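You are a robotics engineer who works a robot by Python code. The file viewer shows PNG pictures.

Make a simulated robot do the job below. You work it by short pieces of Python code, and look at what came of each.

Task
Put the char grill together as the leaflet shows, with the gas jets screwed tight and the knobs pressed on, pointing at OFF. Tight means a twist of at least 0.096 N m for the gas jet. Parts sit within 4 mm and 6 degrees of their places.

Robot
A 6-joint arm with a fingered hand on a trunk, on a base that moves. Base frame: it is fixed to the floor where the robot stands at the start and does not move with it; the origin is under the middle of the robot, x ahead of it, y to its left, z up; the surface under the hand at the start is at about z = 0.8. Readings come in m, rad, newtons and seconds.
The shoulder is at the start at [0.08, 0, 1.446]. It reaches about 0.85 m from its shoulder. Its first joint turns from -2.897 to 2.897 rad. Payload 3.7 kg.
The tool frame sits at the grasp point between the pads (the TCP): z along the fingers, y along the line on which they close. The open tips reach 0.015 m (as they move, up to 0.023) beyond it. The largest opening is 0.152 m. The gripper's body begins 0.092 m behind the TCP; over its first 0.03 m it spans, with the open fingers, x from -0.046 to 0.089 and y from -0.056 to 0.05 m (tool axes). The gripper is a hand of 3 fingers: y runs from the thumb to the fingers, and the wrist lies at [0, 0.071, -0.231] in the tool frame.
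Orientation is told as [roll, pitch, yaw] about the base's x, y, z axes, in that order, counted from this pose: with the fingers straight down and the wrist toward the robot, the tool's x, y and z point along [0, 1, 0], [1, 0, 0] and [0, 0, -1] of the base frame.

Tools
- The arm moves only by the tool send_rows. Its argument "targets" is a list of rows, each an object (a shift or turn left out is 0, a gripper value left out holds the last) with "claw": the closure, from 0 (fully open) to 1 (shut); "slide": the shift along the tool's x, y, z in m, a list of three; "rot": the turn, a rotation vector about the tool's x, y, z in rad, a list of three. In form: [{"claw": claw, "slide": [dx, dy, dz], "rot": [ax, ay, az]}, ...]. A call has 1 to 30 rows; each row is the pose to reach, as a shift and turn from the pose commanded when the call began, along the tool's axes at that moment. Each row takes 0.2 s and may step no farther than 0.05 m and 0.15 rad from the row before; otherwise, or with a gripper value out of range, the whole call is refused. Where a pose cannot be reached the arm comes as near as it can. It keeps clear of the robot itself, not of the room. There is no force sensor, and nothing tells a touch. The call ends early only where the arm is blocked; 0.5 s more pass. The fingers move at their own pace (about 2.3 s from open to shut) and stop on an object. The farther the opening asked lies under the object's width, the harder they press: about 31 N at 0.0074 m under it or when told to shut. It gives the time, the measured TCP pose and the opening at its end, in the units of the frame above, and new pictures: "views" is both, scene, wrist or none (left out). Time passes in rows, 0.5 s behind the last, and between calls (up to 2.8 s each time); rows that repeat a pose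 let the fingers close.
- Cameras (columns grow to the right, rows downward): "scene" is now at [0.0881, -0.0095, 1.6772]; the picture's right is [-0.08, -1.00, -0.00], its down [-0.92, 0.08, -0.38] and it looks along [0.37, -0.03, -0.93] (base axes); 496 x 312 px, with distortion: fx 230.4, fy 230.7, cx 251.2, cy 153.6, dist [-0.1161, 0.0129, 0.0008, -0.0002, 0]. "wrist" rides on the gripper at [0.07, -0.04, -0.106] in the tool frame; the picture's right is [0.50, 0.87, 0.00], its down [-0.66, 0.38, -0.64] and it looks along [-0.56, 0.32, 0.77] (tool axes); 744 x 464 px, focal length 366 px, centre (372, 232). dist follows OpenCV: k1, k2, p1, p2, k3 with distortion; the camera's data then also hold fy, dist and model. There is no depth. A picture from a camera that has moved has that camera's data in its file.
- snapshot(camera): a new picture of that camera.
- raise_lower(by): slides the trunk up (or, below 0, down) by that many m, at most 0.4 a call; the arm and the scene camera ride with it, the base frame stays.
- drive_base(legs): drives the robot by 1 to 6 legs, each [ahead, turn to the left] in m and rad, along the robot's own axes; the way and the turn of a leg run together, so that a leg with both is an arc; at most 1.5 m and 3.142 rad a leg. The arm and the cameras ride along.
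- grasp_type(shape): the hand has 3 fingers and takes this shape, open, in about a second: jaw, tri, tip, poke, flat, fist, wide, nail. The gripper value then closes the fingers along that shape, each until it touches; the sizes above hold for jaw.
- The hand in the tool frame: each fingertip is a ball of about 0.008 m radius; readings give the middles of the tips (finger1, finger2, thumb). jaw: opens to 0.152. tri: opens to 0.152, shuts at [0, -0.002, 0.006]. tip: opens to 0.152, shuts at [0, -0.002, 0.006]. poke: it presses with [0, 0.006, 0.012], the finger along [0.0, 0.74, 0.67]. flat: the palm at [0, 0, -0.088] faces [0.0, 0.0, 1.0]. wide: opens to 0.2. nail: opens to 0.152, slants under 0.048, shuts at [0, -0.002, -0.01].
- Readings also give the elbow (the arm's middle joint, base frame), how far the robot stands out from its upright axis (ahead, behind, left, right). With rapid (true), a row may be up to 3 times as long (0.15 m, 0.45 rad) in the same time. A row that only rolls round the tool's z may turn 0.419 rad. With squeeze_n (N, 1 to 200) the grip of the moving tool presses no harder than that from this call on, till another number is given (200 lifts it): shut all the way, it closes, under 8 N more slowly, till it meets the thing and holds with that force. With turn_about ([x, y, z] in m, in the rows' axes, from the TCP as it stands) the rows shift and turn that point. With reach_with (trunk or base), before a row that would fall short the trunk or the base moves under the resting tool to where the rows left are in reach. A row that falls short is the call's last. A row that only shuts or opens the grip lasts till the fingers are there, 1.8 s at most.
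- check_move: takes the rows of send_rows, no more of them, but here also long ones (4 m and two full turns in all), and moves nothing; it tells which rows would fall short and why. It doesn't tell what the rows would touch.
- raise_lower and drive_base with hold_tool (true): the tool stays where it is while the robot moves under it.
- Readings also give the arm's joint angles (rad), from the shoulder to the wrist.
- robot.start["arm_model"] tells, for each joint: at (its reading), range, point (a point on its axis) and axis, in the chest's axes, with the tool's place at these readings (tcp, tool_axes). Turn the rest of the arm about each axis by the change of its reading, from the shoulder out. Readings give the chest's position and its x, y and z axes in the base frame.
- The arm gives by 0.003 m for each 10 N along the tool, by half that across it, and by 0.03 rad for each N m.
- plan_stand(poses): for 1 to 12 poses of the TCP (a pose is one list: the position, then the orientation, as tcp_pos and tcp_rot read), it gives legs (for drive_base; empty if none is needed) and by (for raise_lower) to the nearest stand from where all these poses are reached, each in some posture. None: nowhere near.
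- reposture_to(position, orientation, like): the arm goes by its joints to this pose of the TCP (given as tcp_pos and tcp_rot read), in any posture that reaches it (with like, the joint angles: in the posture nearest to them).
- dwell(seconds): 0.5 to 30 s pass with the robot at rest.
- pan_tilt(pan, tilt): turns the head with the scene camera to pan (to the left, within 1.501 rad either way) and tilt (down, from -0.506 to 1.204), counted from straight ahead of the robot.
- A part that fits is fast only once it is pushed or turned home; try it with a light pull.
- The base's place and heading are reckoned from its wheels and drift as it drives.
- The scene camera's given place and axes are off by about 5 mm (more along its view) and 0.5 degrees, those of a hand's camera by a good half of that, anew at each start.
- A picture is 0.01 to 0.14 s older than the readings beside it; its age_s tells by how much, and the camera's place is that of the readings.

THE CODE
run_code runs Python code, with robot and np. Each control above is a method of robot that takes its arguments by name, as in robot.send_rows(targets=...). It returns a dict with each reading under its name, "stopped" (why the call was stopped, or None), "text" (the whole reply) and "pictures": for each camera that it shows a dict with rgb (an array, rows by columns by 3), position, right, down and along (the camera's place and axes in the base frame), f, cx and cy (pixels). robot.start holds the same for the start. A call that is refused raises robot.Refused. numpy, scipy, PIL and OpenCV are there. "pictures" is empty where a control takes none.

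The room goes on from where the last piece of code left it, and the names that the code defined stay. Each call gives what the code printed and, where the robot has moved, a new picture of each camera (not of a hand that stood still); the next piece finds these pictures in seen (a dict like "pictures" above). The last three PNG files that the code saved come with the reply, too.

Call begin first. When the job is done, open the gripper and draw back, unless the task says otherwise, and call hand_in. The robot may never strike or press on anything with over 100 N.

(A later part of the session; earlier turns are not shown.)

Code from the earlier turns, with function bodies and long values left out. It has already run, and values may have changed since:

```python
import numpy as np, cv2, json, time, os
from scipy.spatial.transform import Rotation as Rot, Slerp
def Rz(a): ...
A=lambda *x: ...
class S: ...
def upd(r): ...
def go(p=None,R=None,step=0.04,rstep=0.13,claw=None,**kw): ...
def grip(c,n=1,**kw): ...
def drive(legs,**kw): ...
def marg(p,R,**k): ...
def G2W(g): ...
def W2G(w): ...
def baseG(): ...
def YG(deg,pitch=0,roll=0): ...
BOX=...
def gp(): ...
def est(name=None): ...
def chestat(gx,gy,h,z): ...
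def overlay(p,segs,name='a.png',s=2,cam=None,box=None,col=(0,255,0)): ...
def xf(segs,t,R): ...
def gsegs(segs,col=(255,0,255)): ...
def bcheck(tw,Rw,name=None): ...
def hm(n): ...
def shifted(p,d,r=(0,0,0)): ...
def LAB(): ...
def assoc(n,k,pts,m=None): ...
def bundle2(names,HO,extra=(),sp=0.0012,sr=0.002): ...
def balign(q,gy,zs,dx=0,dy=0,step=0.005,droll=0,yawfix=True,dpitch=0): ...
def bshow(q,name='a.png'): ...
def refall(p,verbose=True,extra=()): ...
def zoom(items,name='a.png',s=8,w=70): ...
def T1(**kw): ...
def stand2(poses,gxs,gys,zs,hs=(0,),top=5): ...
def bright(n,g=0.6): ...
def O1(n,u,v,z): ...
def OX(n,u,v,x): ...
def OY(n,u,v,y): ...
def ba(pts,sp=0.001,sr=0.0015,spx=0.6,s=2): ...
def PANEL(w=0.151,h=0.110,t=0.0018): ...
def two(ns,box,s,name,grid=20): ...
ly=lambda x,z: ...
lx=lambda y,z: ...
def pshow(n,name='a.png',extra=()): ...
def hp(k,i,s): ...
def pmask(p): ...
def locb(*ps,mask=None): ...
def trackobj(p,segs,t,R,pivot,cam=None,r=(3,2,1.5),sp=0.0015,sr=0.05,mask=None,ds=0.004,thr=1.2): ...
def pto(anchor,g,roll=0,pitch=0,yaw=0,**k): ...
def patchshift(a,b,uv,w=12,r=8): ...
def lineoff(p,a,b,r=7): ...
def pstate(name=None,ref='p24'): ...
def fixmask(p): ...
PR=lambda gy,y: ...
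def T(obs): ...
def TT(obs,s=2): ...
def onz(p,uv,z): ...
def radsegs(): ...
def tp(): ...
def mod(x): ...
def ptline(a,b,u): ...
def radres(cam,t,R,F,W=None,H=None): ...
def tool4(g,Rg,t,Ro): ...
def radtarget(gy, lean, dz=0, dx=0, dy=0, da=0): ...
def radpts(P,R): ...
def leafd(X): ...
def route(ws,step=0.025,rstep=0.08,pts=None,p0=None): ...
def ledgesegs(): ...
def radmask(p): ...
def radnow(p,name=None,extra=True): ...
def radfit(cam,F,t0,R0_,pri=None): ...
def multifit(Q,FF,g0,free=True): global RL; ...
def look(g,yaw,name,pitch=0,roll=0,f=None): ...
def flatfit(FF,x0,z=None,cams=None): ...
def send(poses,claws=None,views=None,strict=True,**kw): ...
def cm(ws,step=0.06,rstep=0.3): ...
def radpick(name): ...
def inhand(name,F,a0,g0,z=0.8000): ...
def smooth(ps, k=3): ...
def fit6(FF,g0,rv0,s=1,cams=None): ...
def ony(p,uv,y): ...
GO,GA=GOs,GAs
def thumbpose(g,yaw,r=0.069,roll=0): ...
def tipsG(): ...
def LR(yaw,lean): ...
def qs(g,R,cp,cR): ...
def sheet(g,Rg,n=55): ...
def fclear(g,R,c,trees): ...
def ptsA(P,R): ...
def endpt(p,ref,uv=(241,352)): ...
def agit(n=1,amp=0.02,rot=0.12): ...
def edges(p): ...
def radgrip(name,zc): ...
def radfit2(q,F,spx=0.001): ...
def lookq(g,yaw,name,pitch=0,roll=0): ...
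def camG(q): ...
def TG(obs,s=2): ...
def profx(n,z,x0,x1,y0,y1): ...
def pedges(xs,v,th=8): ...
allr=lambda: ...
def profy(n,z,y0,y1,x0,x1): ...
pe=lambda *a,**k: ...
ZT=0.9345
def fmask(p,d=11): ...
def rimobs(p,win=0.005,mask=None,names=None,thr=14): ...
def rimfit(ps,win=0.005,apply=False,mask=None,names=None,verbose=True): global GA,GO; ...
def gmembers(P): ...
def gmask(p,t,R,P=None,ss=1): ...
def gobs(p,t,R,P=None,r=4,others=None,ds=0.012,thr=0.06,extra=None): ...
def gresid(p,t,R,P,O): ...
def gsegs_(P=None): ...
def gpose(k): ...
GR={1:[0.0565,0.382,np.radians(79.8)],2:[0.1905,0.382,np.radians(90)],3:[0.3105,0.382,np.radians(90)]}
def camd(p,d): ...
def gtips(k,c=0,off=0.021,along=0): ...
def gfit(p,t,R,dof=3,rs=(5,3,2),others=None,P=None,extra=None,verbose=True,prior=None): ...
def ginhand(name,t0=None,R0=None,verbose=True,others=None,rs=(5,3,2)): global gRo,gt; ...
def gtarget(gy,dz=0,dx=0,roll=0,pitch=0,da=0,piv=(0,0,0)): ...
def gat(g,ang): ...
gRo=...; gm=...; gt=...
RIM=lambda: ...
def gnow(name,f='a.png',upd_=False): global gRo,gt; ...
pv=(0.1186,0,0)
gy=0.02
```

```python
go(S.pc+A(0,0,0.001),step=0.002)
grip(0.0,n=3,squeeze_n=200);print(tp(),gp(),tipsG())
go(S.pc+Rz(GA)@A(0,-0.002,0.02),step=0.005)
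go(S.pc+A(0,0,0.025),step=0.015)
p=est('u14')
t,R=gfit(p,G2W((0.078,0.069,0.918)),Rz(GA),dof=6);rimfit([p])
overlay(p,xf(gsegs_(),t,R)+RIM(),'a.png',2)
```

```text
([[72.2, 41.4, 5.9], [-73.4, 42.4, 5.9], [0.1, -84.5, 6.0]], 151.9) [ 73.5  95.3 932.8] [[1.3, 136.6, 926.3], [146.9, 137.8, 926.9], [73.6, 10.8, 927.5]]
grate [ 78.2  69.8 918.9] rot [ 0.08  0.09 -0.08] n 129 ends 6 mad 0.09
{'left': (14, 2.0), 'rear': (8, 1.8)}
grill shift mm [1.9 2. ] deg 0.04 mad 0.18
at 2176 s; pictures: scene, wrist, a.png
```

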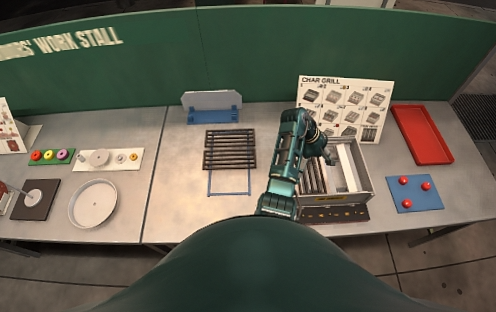

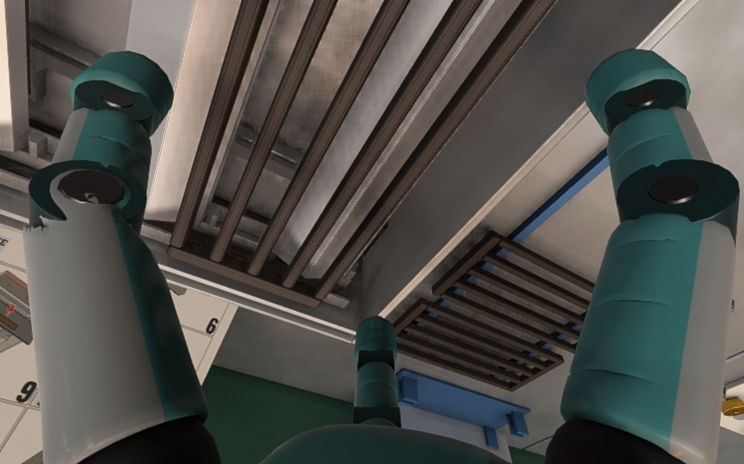

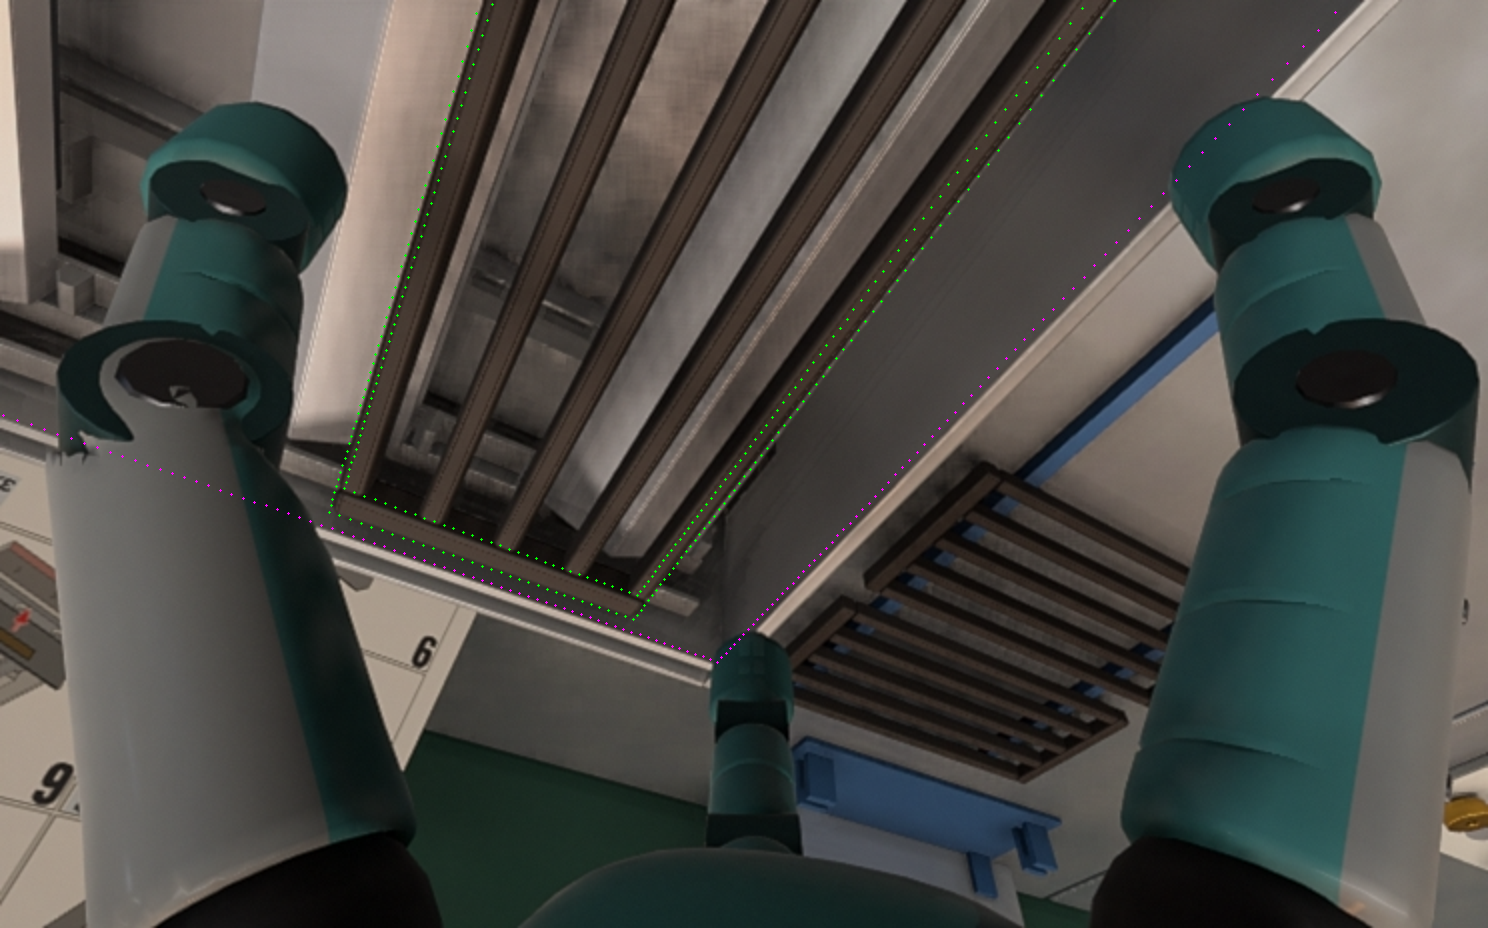

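```python
grip(0.5,n=3)
w=[thumbpose((0.078,0.007,0.95),90,r=0.0455,roll=17),thumbpose((0.078,0.007,0.925),90,r=0.0455,roll=17),thumbpose((0.078,0.02,0.9225),90,r=0.0455,roll=17),thumbpose((0.078,0.040,0.9225),90,r=0.0455,roll=17)]
print(cm(w))
send(route(w[:1],step=0.02,rstep=0.1));print(tipsG())
send(route(w[1:2],step=0.006));print(tipsG())
send(route(w[2:],step=0.004));print(tipsG())
p=est('u15')
t,R=gfit(p,G2W((0.078,0.0985,0.9189)),Rz(GA),dof=6,rs=(8,5,3,2));rimfit([p])
overlay(p,xf(gsegs_(),t,R)+RIM(),'a.png',2)
```

```text
every row is in reach
fingertips at the last pose, as now bent (base frame): [[0.36, -0.005, 0.944], [0.438, 0.015, 0.945], [0.416, -0.059, 0.923]]
ok True n 4 marg 0.46 env (0.005, 'grill') leaf None
[[37.5, 73.7, 971.2], [117.5, 74.1, 971.1], [77.4, 7.7, 949.7]]
ok True n 5 marg 0.56 env (-0.02, 'grill') leaf None
[[38.7, 74.3, 947.9], [118.7, 74.6, 947.8], [78.5, 8.2, 926.5]]
ok True n 9 marg 0.57 env (-0.022, 'grill') leaf None
[[39.3, 105.0, 944.1], [119.3, 105.5, 944.2], [78.6, 39.7, 924.4]]
grate [ 78.5  96.5 918.1] rot [-0.01 -0.11 -0.18] n 104 ends 4 mad 0.11
{'left': (12, 0.4), 'rear': (7, 0.2)}
grill shift mm [0.5 0.3] deg 0.21 mad 0.12
at 2183 s; pictures: scene, wrist, a.png
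```

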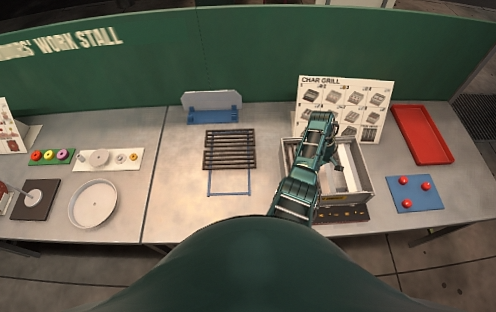

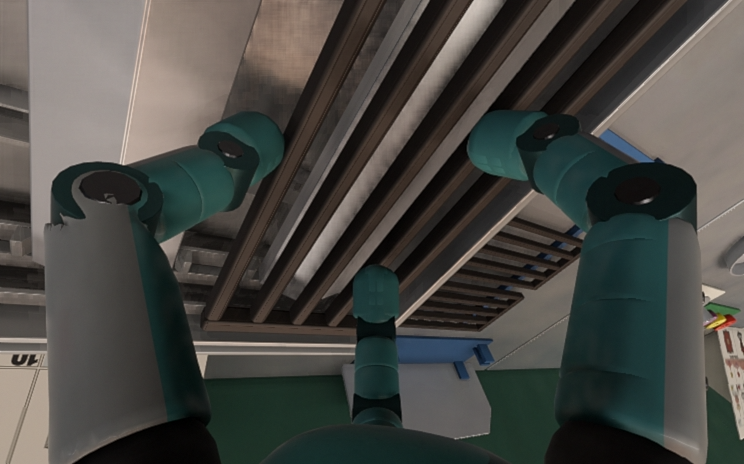

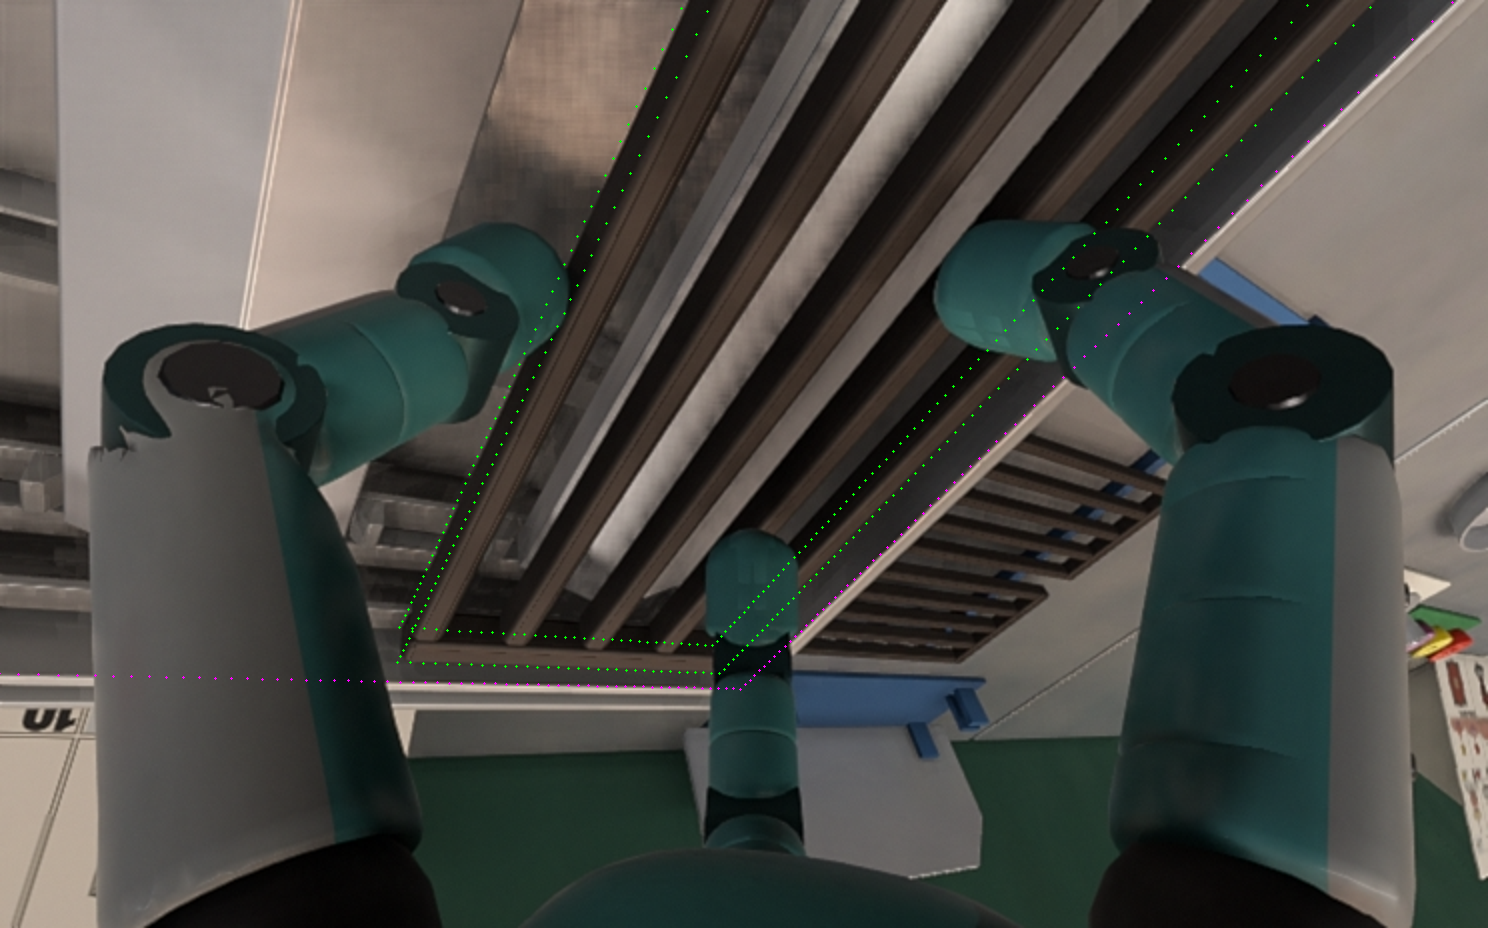

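```python
send(route([thumbpose((0.078,0.046,0.922),90,r=0.0455,roll=17)],step=0.002));print(tipsG())
p=est('u16')
t,R=gfit(p,G2W((0.078,0.102,0.918)),Rz(GA),dof=6,rs=(8,5,3,2));rimfit([p])
send(route([thumbpose((0.078,0.040,0.924),90,r=0.0455,roll=17),thumbpose((0.078,0.038,0.955),90,r=0.0455,roll=17)],step=0.008))
look((0.06,0.10,0.985),125,'u17');grip(0.0,n=3)
p=est('u17');t,R=gfit(p,t,R,dof=6,rs=(5,3,2));rimfit([p])
overlay(p,xf(gsegs_(),t,R)+RIM(),'a.png',2)
```

```text
ok True n 4 marg 0.55 env (-0.023, 'grill') leaf None
[[39.1, 110.8, 943.1], [119.1, 111.2, 943.2], [78.3, 45.4, 923.4]]
grate [ 79.  101.5 917.9] rot [-0.04  0.13  0.06] n 95 ends 4 mad 0.11
{'left': (12, -0.4), 'rear': (7, -0.3)}
grill shift mm [-0.  -0.3] deg 0.14 mad 0.14
ok True n 5 marg 0.45 env (-0.021, 'grill') leaf None
ok True n 6 marg 0.43 env (0.014, 'grill') leaf None
grate [ 77.7 101.6 918.8] rot [-0.03 -0.08 -0.04] n 150 ends 8 mad 0.11
{'left': (17, 1.1), 'rear': (1, 1.3), 'front': (1, 0.1)}
grill shift mm [0.9 1. ] deg 0.21 mad 0.16
at 2189 s; pictures: scene, wrist, a.png
```

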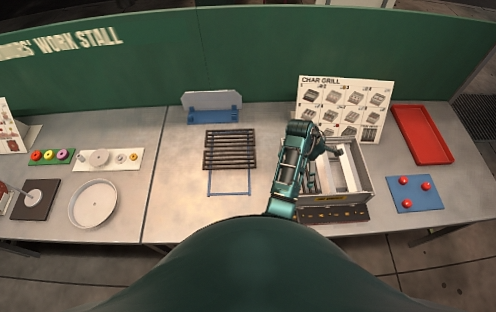

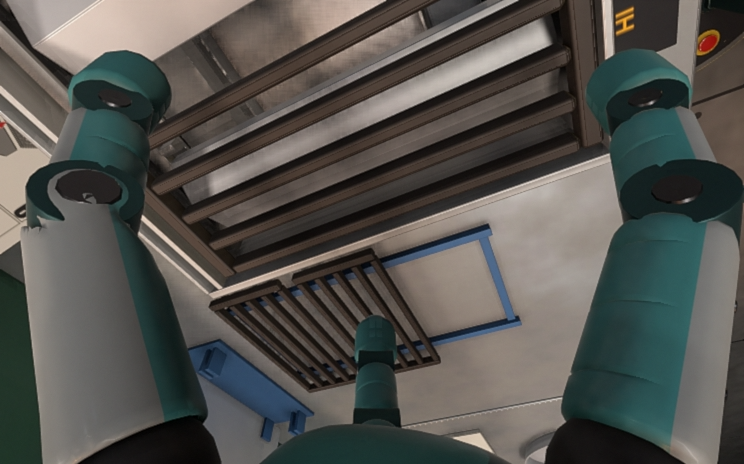

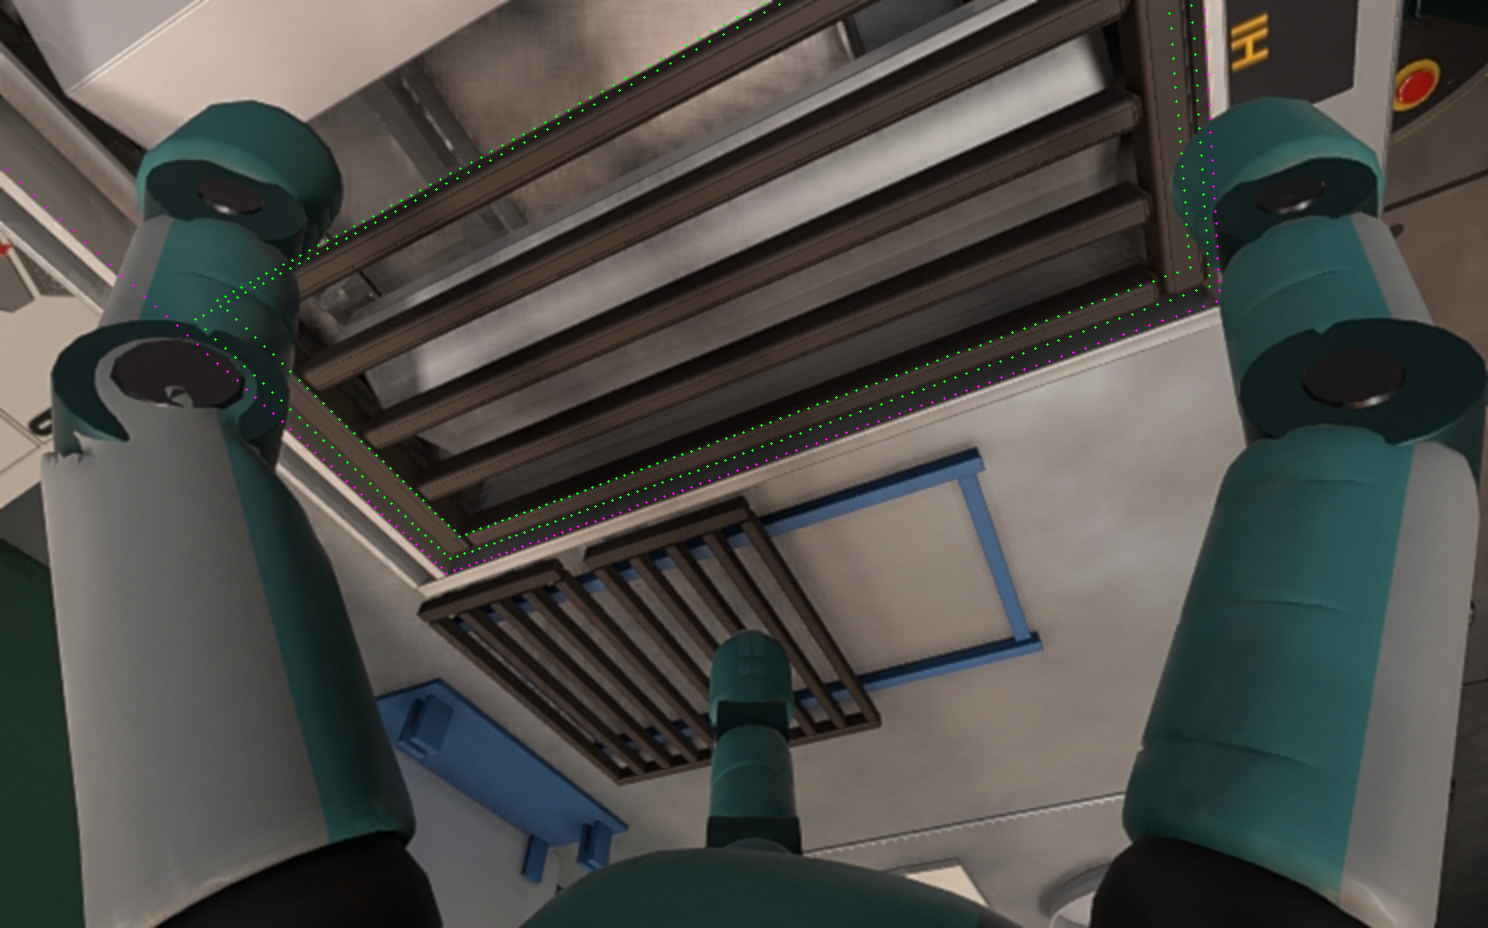

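```python
BOX.pop('grate1');BOX['gL']=([-0.04,0.051,0.9175],[0.196,0.152,0.929])
send(route([(G2W((0.06,0.25,0.985)),YG(135)),(G2W((0.03,0.36,0.96)),YG(160))],step=0.04))
r=drive([[0.165,0]]);print(r.get('stopped'),baseG(),S.cp,gp())
b=baseG()
poses=[((0.172,0.380,0.82),179.5,0),((0.29,0.379,0.82),179.5,0),((0.12,0.37,0.855),90,0),((0.08,0.30,0.965),90,0),((0.078,0.15,0.965),90,0),((0.078,-0.08,0.93),90,0)]
for z in(1.42,1.44,1.456,1.47):
    cp,cR=chestat(b[0],b[1],b[2],z);print(z,[round(float(marg(G2W(g),YG(y),cp=cp,cR=cR)),2) for g,y,_ in poses])
```

```text
ok True n 10 marg 0.42 env (0.034, 'grill') leaf None
base [0.0052 0.102  0.222 ] None
None [-0.279   0.2981 -0.0287] [0.0006 0.0989 1.4563] [192.2 357.6 962.5]
1.42 [0.21, 0.15, 0.07, -0.15, 0.16, 0.57]
1.44 [0.23, 0.18, 0.13, -0.1, 0.22, 0.6]
1.456 [0.25, 0.22, 0.18, -0.06, 0.26, 0.63]
1.47 [0.27, 0.28, 0.23, -0.02, 0.31, 0.66]
at 2193 s; pictures: scene, wrist
```

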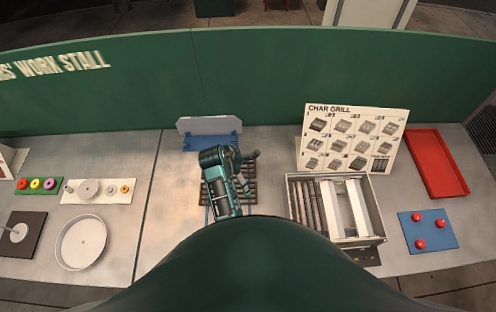

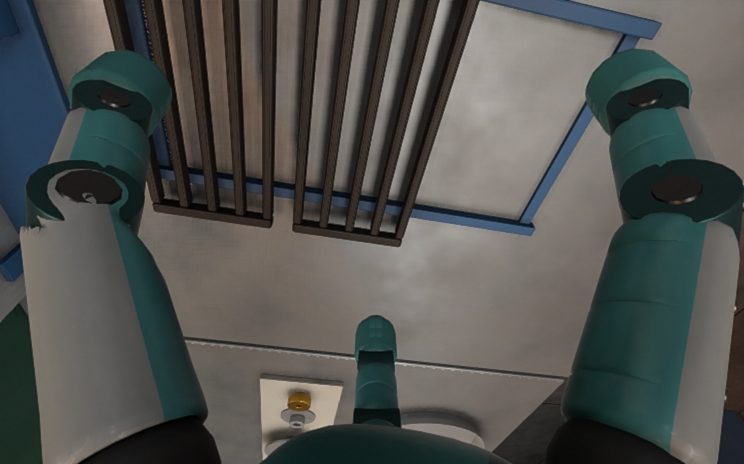

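```python
w=[(G2W((0.13,0.31,0.97)),YG(135)),(G2W((0.10,0.2,0.975)),YG(112)),(G2W((0.078,0.08,0.975)),YG(90)),(G2W((0.078,0.0,0.975)),YG(90))]
print(cm(w));send(route(w,step=0.04,rstep=0.12))
p1=est('v1');rimfit([p1],win=0.008)
p2=look((0.10,-0.08,0.975),100,'v2');rimfit([p2],win=0.008)
p3=look((0.05,-0.06,0.975),112,'v3');rimfit([p3],win=0.008)
rimfit([p1,p2,p3],win=0.008,apply=True)
overlay(p3,RIM()+allr(),'a.png',2)
```

```text
every row is in reach
fingertips at the last pose, as now bent (base frame): [[0.346, -0.076, 0.968], [0.487, -0.04, 0.968], [0.448, -0.179, 0.968]]
ok True n 14 marg 0.35 env (0.023, 'grill') leaf None
{'left': (5, -0.5), 'rear': (11, 2.0)}
grill shift mm [ 2.  -0.6] deg -0.0 mad 0.11
ok True n 3 marg 0.43 env (0.024, 'grill') leaf None
{'right': (2, -1.1), 'left': (2, -1.2), 'rear': (18, 1.7)}
grill shift mm [ 1.7 -1.1] deg -0.04 mad 0.06
ok True n 2 marg 0.12 env (0.024, 'grill') leaf None
{'left': (11, -0.8), 'rear': (10, 1.6), 'front': (1, 0.4)}
grill shift mm [ 1.5 -0.9] deg -0.02 mad 0.15
{'right': (2, -1.1), 'left': (18, -0.8), 'rear': (39, 1.7), 'front': (1, 0.4)}
grill shift mm [ 1.7 -0.8] deg -0.03 mad 0.3
at 2200 s; pictures: scene, wrist, a.png
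```

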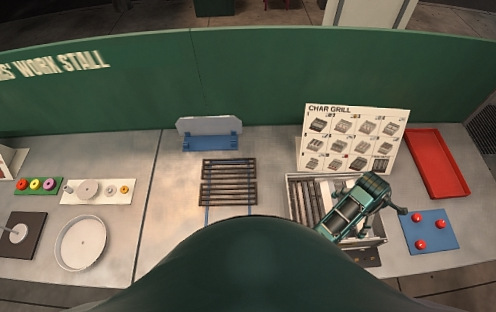

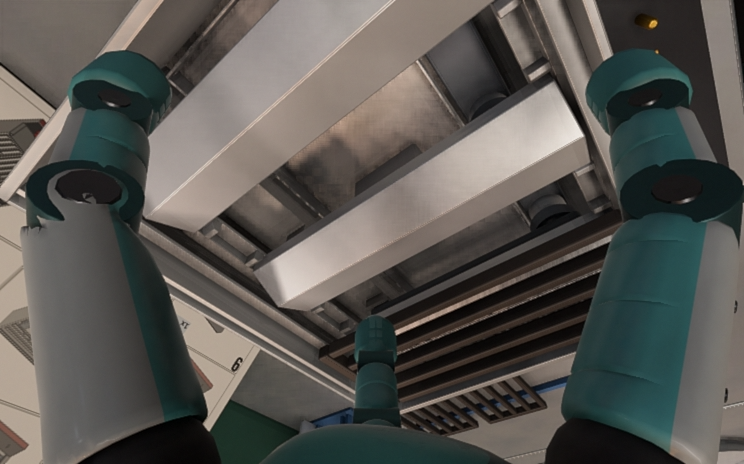

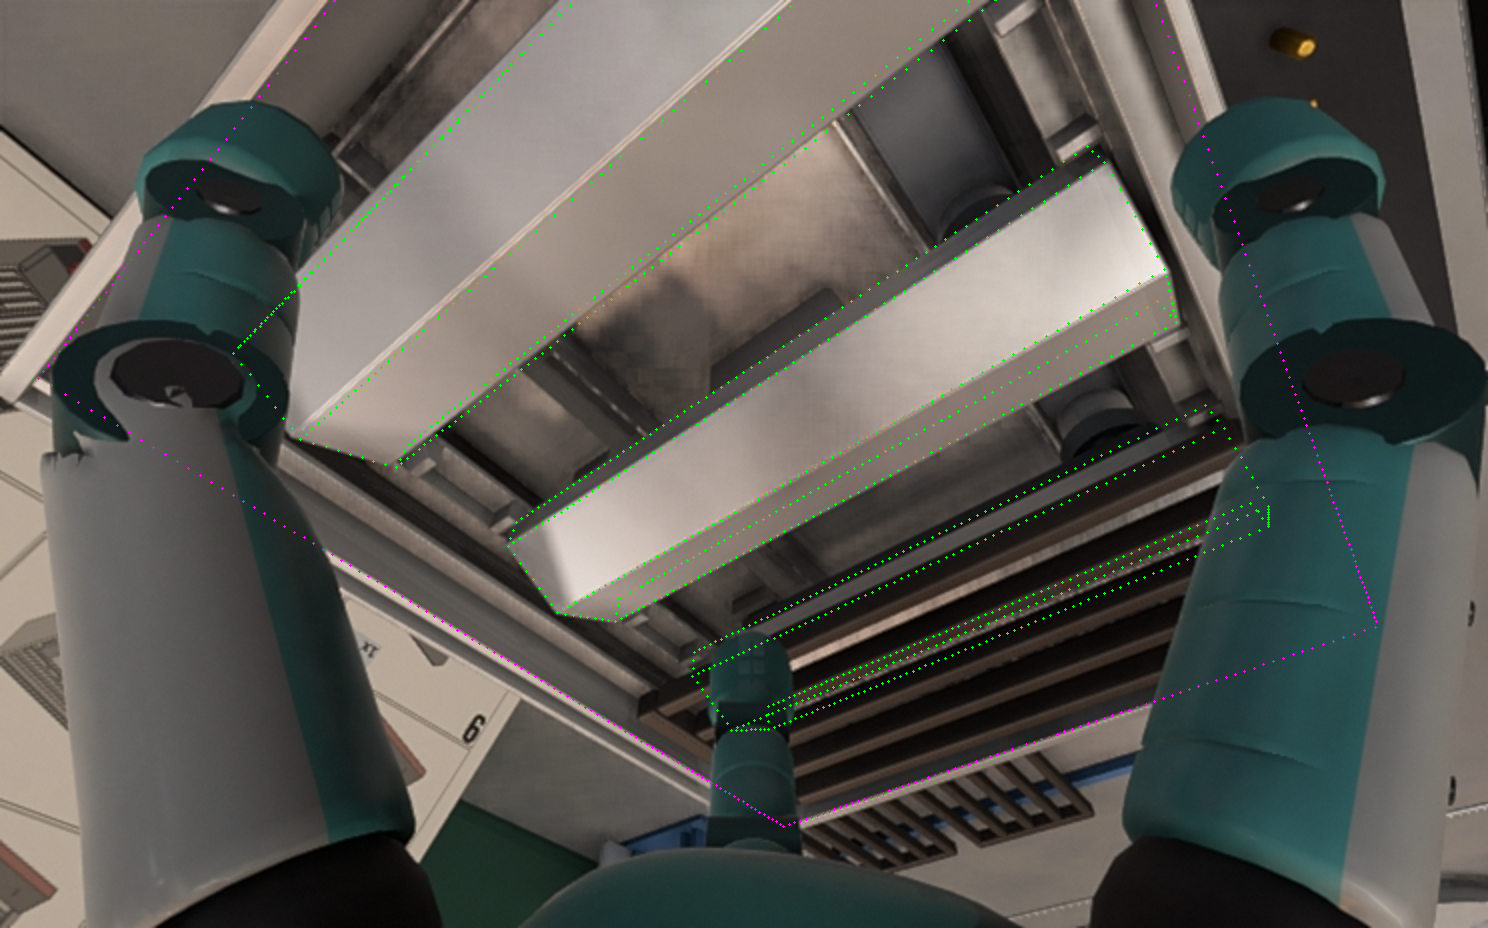

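```python
GR.pop(1,None)
w=[(G2W((0.078,0.08,0.975)),YG(100)),(G2W((0.10,0.2,0.975)),YG(120)),(G2W((0.15,0.35,0.96)),YG(160)),(G2W((0.167,0.381,0.90)),YG(179.5)),(G2W((0.167,0.381,0.855)),YG(179.5))]
print(cm(w));send(route(w,step=0.04,rstep=0.12))
p=est('v4')
t2,R2=gfit(p,*gpose(2),others=gmask(p,*gpose(3)),rs=(9,6,3,2));t3,R3=gfit(p,*gpose(3),others=gmask(p,t2,R2),rs=(5,3,2));print(tipsG())
overlay(p,xf(gsegs_(),t2,R2)+xf(gsegs_(),t3,R3),'a.png',2)
```

```text
every row is in reach
fingertips at the last pose, as now bent (base frame): [[0.398, 0.211, 0.847], [0.364, 0.352, 0.847], [0.503, 0.313, 0.847]]
ok True n 19 marg 0.17 env (0.012, 'left') leaf None
grate [190.9 382.6 810.2] rot [ 0.    0.   89.52] n 123 ends 17 mad 0.11
grate [309.2 377.6 810.2] rot [ 0.    0.   89.52] n 15 ends 0 mad 0.08
[[127.8, 308.7, 849.2], [129.1, 454.2, 850.3], [254.6, 380.8, 849.9]]
at 2204 s; pictures: scene, wrist, a.png
```

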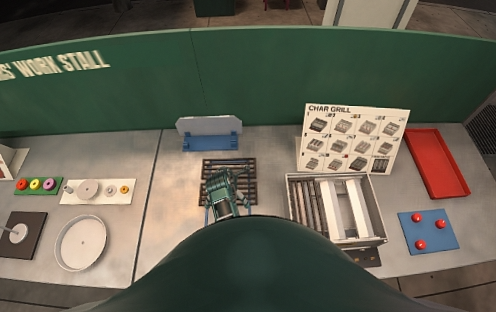

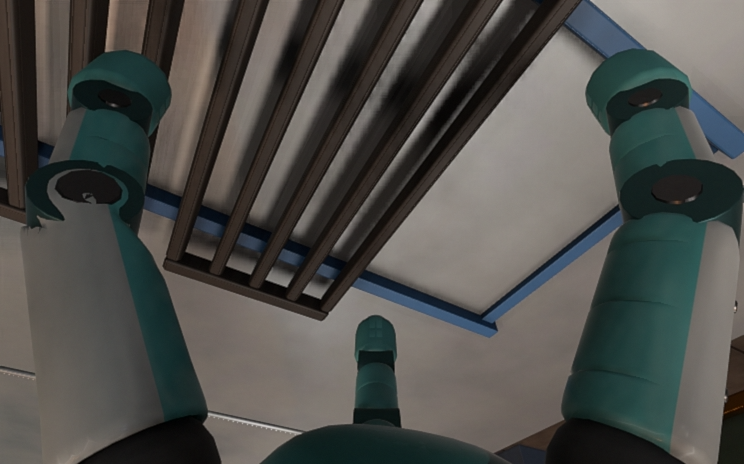

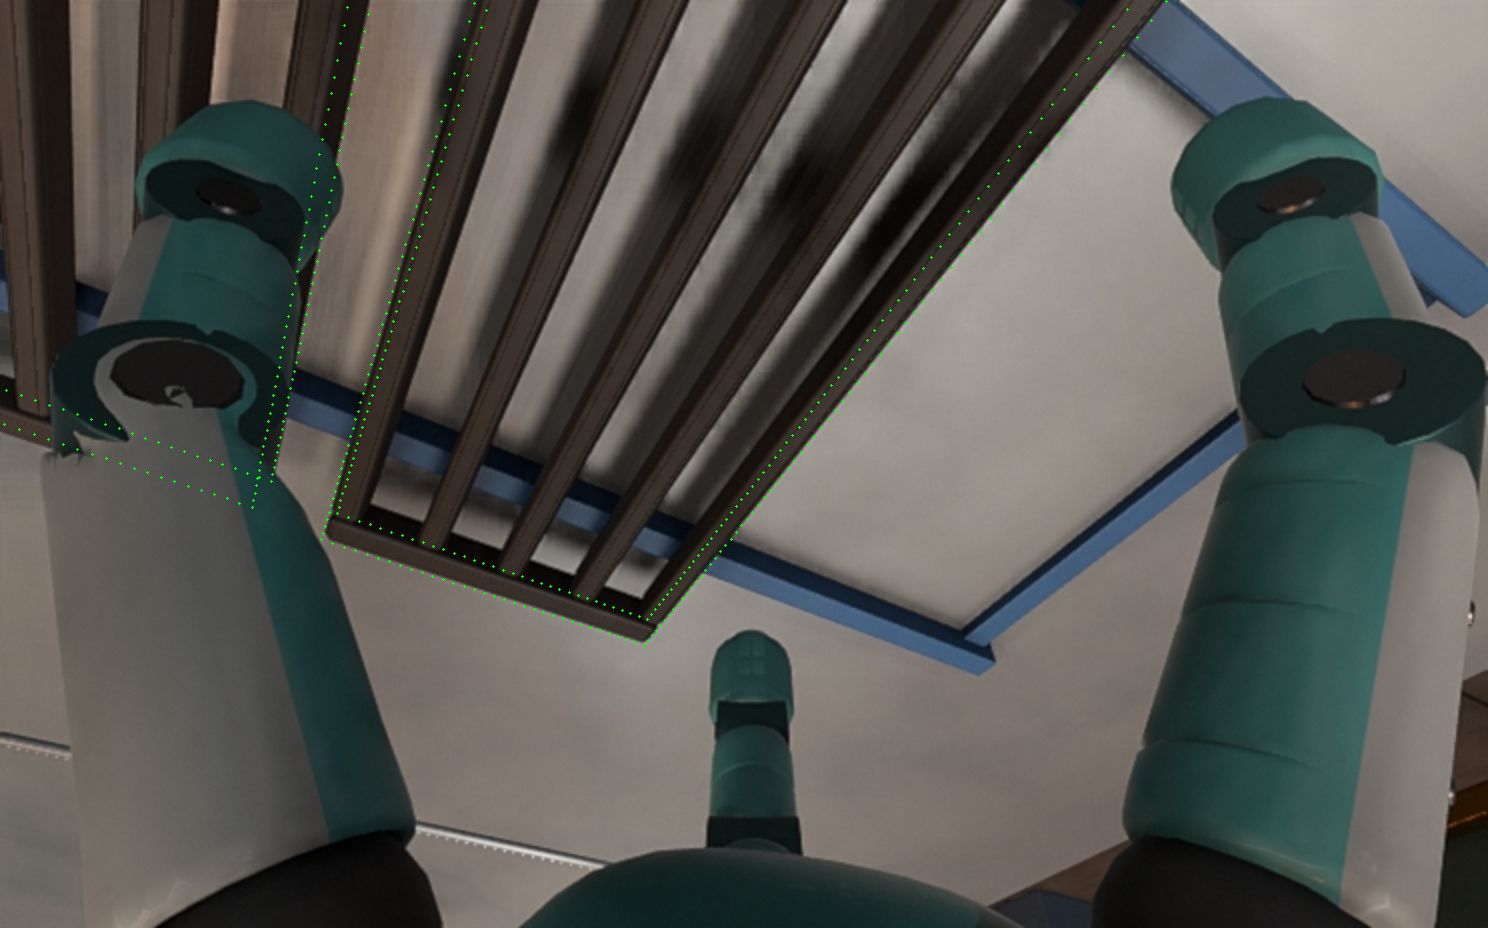

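```python
go(S.pc+Rz(GA)@A(-0.0042,-0.001,-0.012),step=0.006);est('x');print(tipsG())
e=A(tipsG()[2])/1000
go(S.pc+Rz(GA)@A(0.250-e[0],0,0.8225-e[2]),step=0.004);p=est('v5');print(tipsG(),gp(),W2G(S.pc))
go(S.pc+Rz(GA)@A(-0.018,0,0),step=0.003);p=est('v6');print(tipsG(),gp(),W2G(S.pc))
t2,R2=gfit(p,t2+Rz(GA)@A(-0.016,0,0),R2,others=gmask(p,t3,R3),rs=(12,8,4,2))
overlay(p,xf(gsegs_(),t2,R2)+xf(gsegs_(),t3,R3),'a.png',2)
```

```text
[[122.8, 305.7, 835.9], [124.4, 451.2, 837.0], [249.8, 377.5, 836.6]]
[[123.3, 305.9, 821.1], [124.6, 451.4, 821.9], [250.1, 378.0, 821.7]] [165.8 378.9 827.6] [0.163  0.38   0.8289]
[[107.6, 307.7, 821.3], [109.2, 453.2, 822.2], [235.4, 379.5, 822.3]] [150.2 380.6 828. ] [0.145  0.38   0.8289]
grate [178.3 382.6 810.2] rot [ 0.    0.   90.04] n 114 ends 12 mad 0.1
at 2208 s; pictures: scene, wrist, a.png
```

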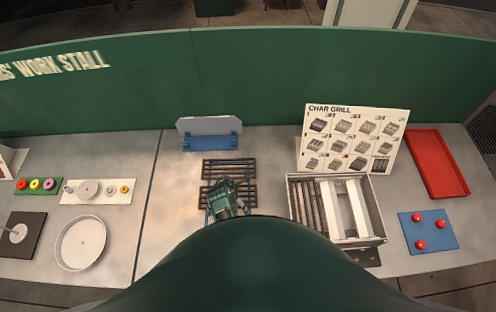

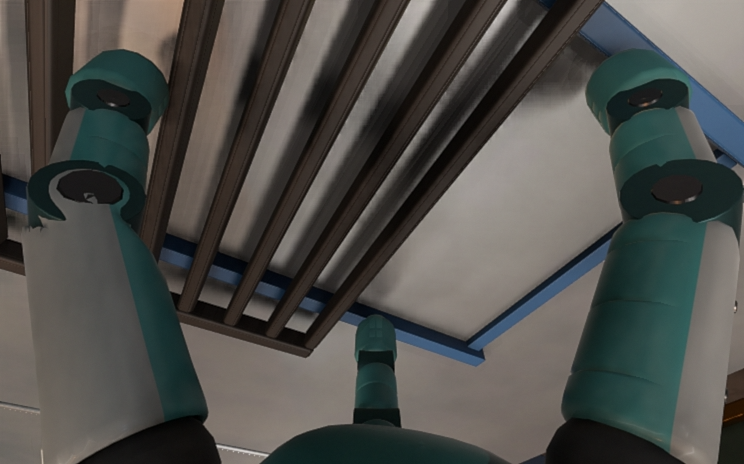

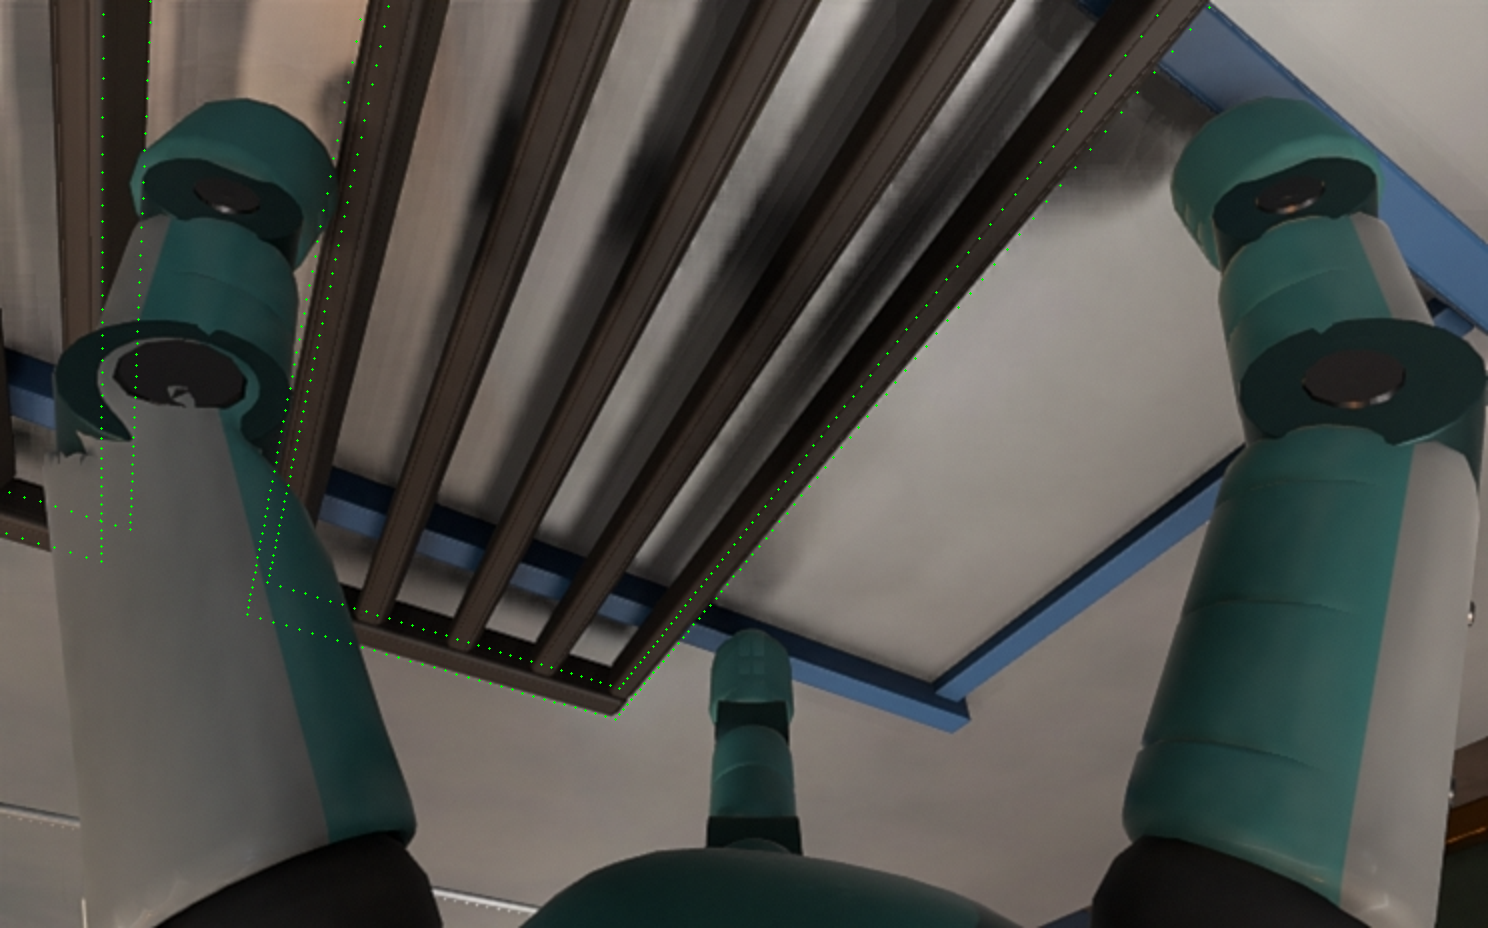

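```python
def nudge(g,step=0.003):
    e=Rz(GA)@(A(g)-A(gp())/1000);go(S.pc+e,step=step)
go(G2W((0.153,0.380,0.8245)),YG(180),step=0.003);print(gp(),tipsG())
grip(0.05,n=2)
nudge((0.1545,0.3806,0.8213));print(gp(),tipsG())
grip(1.0,n=1,squeeze_n=12);upd(robot.dwell(seconds=1.0));print(tp())
grip(1.0,n=1,squeeze_n=25);upd(robot.dwell(seconds=1.0));print(tp(),gp())
gt=A(-0.002,-0.025,0.0114)
p=est('v7');gt,gRo=ginhand('v7',others=gmask(p,t3,R3),rs=(8,5,3,2))
go(S.pc+A(0,0,0.013),step=0.003)
p=est('v8');gt,gRo=ginhand('v8',others=gmask(p,t3,R3));print(tp(),gp())
overlay(p,xf(gsegs_(),p['tp']+p['tR']@gt,p['tR']@gRo),'a.png',2)
```

```text
[155.4 379.7 822.6] [[113.5, 306.3, 816.7], [113.5, 451.8, 816.4], [237.1, 379.9, 816.4]]
[155.7 381.4 822.9] [[115.6, 310.8, 817.9], [114.9, 451.3, 816.7], [236.4, 381.5, 816.7]]
([[54.0, 31.2, 5.3], [-54.2, 30.3, 7.4], [-0.3, -79.9, 5.1]], 117.5)
([[48.6, 28.0, 5.9], [-49.3, 27.2, 6.9], [0.6, -82.5, 4.1]], 108.0) [153.3 379.9 821.4]
grate [179.9 383.1 810.2] rot [ 0.17  0.05 90.18] n 110 ends 12 mad 0.1
  in hand [ -3.  -26.8  11.1] [ 0.16 -0.21 -0.38]
grate [181.6 382.5 822.5] rot [ 0.28 -0.08 90.27] n 105 ends 12 mad 0.14
  in hand [ -3.1 -26.7  11.4] [ 0.08 -0.47 -0.37]
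([[48.6, 28.0, 5.9], [-48.6, 28.2, 6.3], [0.6, -82.5, 4.1]], 106.9) [154.6 379.4 834. ]
at 2217 s; pictures: scene, wrist, a.png
```

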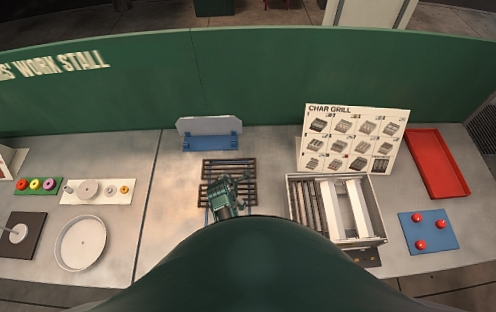

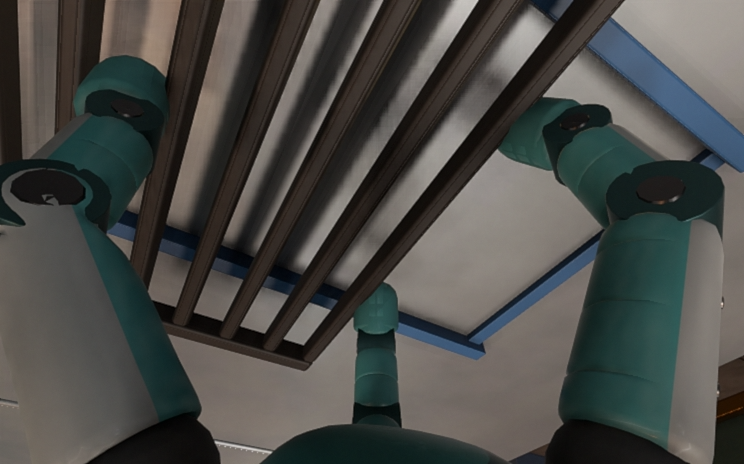

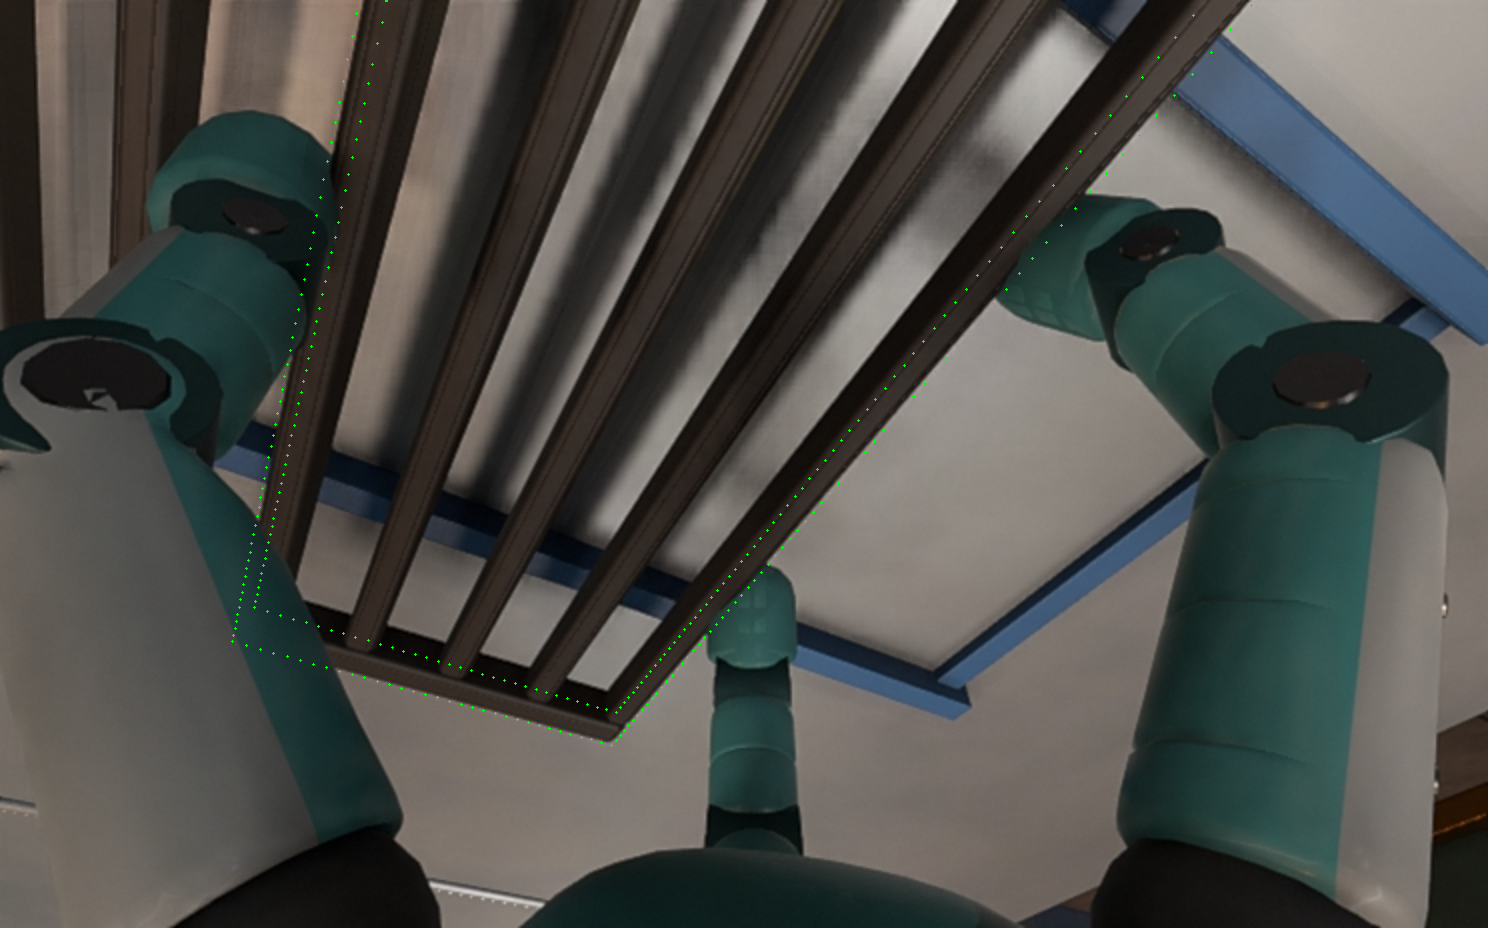

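```python
gy=-0.072
wa=[gat((0.178,0.382,0.845),90),gat((0.16,0.36,0.85),40)]
wb=[gat((0.15,0.33,0.90),40),gat((0.14,0.30,0.953),40)]
wc=[gat((0.10,0.17,0.953),20),gtarget(0.05,dz=0.0355),gtarget(gy,dz=0.0355)]
print(cm(wa+wb+wc+[gtarget(gy)]));print([round(float(marg(P,R)),2) for P,R in wa+wb+wc])
send(route(wa[:1],step=0.006)+route(wa[1:],step=0.015,rstep=0.07,p0=wa[0]))
p=est('v9');t_,R_=ginhand('v9',others=gmask(p,t3,R3))
ok=abs(t_[2]-gt[2])<0.001
if ok:
    send(route(wb,step=0.016));p=est('v10');t_,R_=ginhand('v10',others=gmask(p,t3,R3));ok=abs(t_[2]-gt[2])<0.0014
if ok:
    send(route(wc,step=0.02,rstep=0.07));p=gnow('v11','a.png');rimfit([p],mask=gm)
```

```text
every row is in reach
fingertips at the last pose, as now bent (base frame): [[0.384, -0.127, 0.923], [0.479, -0.104, 0.922], [0.458, -0.224, 0.924]]
[0.23, 0.58, 0.46, 0.34, 0.37, 0.39, 0.59]
ok True n 4 marg 0.23 env (-0.002, 'left') leaf None
ok True n 13 marg 0.32 env (0.013, 'left') leaf None
grate [163.9 358.9 848.3] rot [ 0.52  0.42 40.34] n 99 ends 7 mad 0.1
  in hand [ -3.5 -26.8  11.8] [-0.28 -0.46 -0.46]
ok True n 8 marg 0.34 env (0.031, 'left') leaf None
grate [156.7 311.4 950.1] rot [ 0.16  0.   40.25] n 3 ends 0 mad 0.08
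  in hand [-20.6 -26.   12.8] [ 0.03 -0.58 -0.83]
ok True n 20 marg 0.34 env (0.014, 'grill') leaf None
grate [ 79.8 -72.4 950.2] rot [ 2.98 -0.95  0.77] n 14 ends 5 mad 0.12
  in hand [ -3.7 -27.7  13.6] [-2.83 -1.6  -1.37]
  tcp [ 76.6 -44.5 963.4] cmd [ 75.2 -45.3 964.5] rot err [ 0.1   0.22 -0.2 ] 0.0
{'right': (6, 0.4), 'rear': (8, -0.2)}
grill shift mm [-0.4  0.5] deg -0.14 mad 0.09
at 2228 s; pictures: scene, wrist, a.png
```

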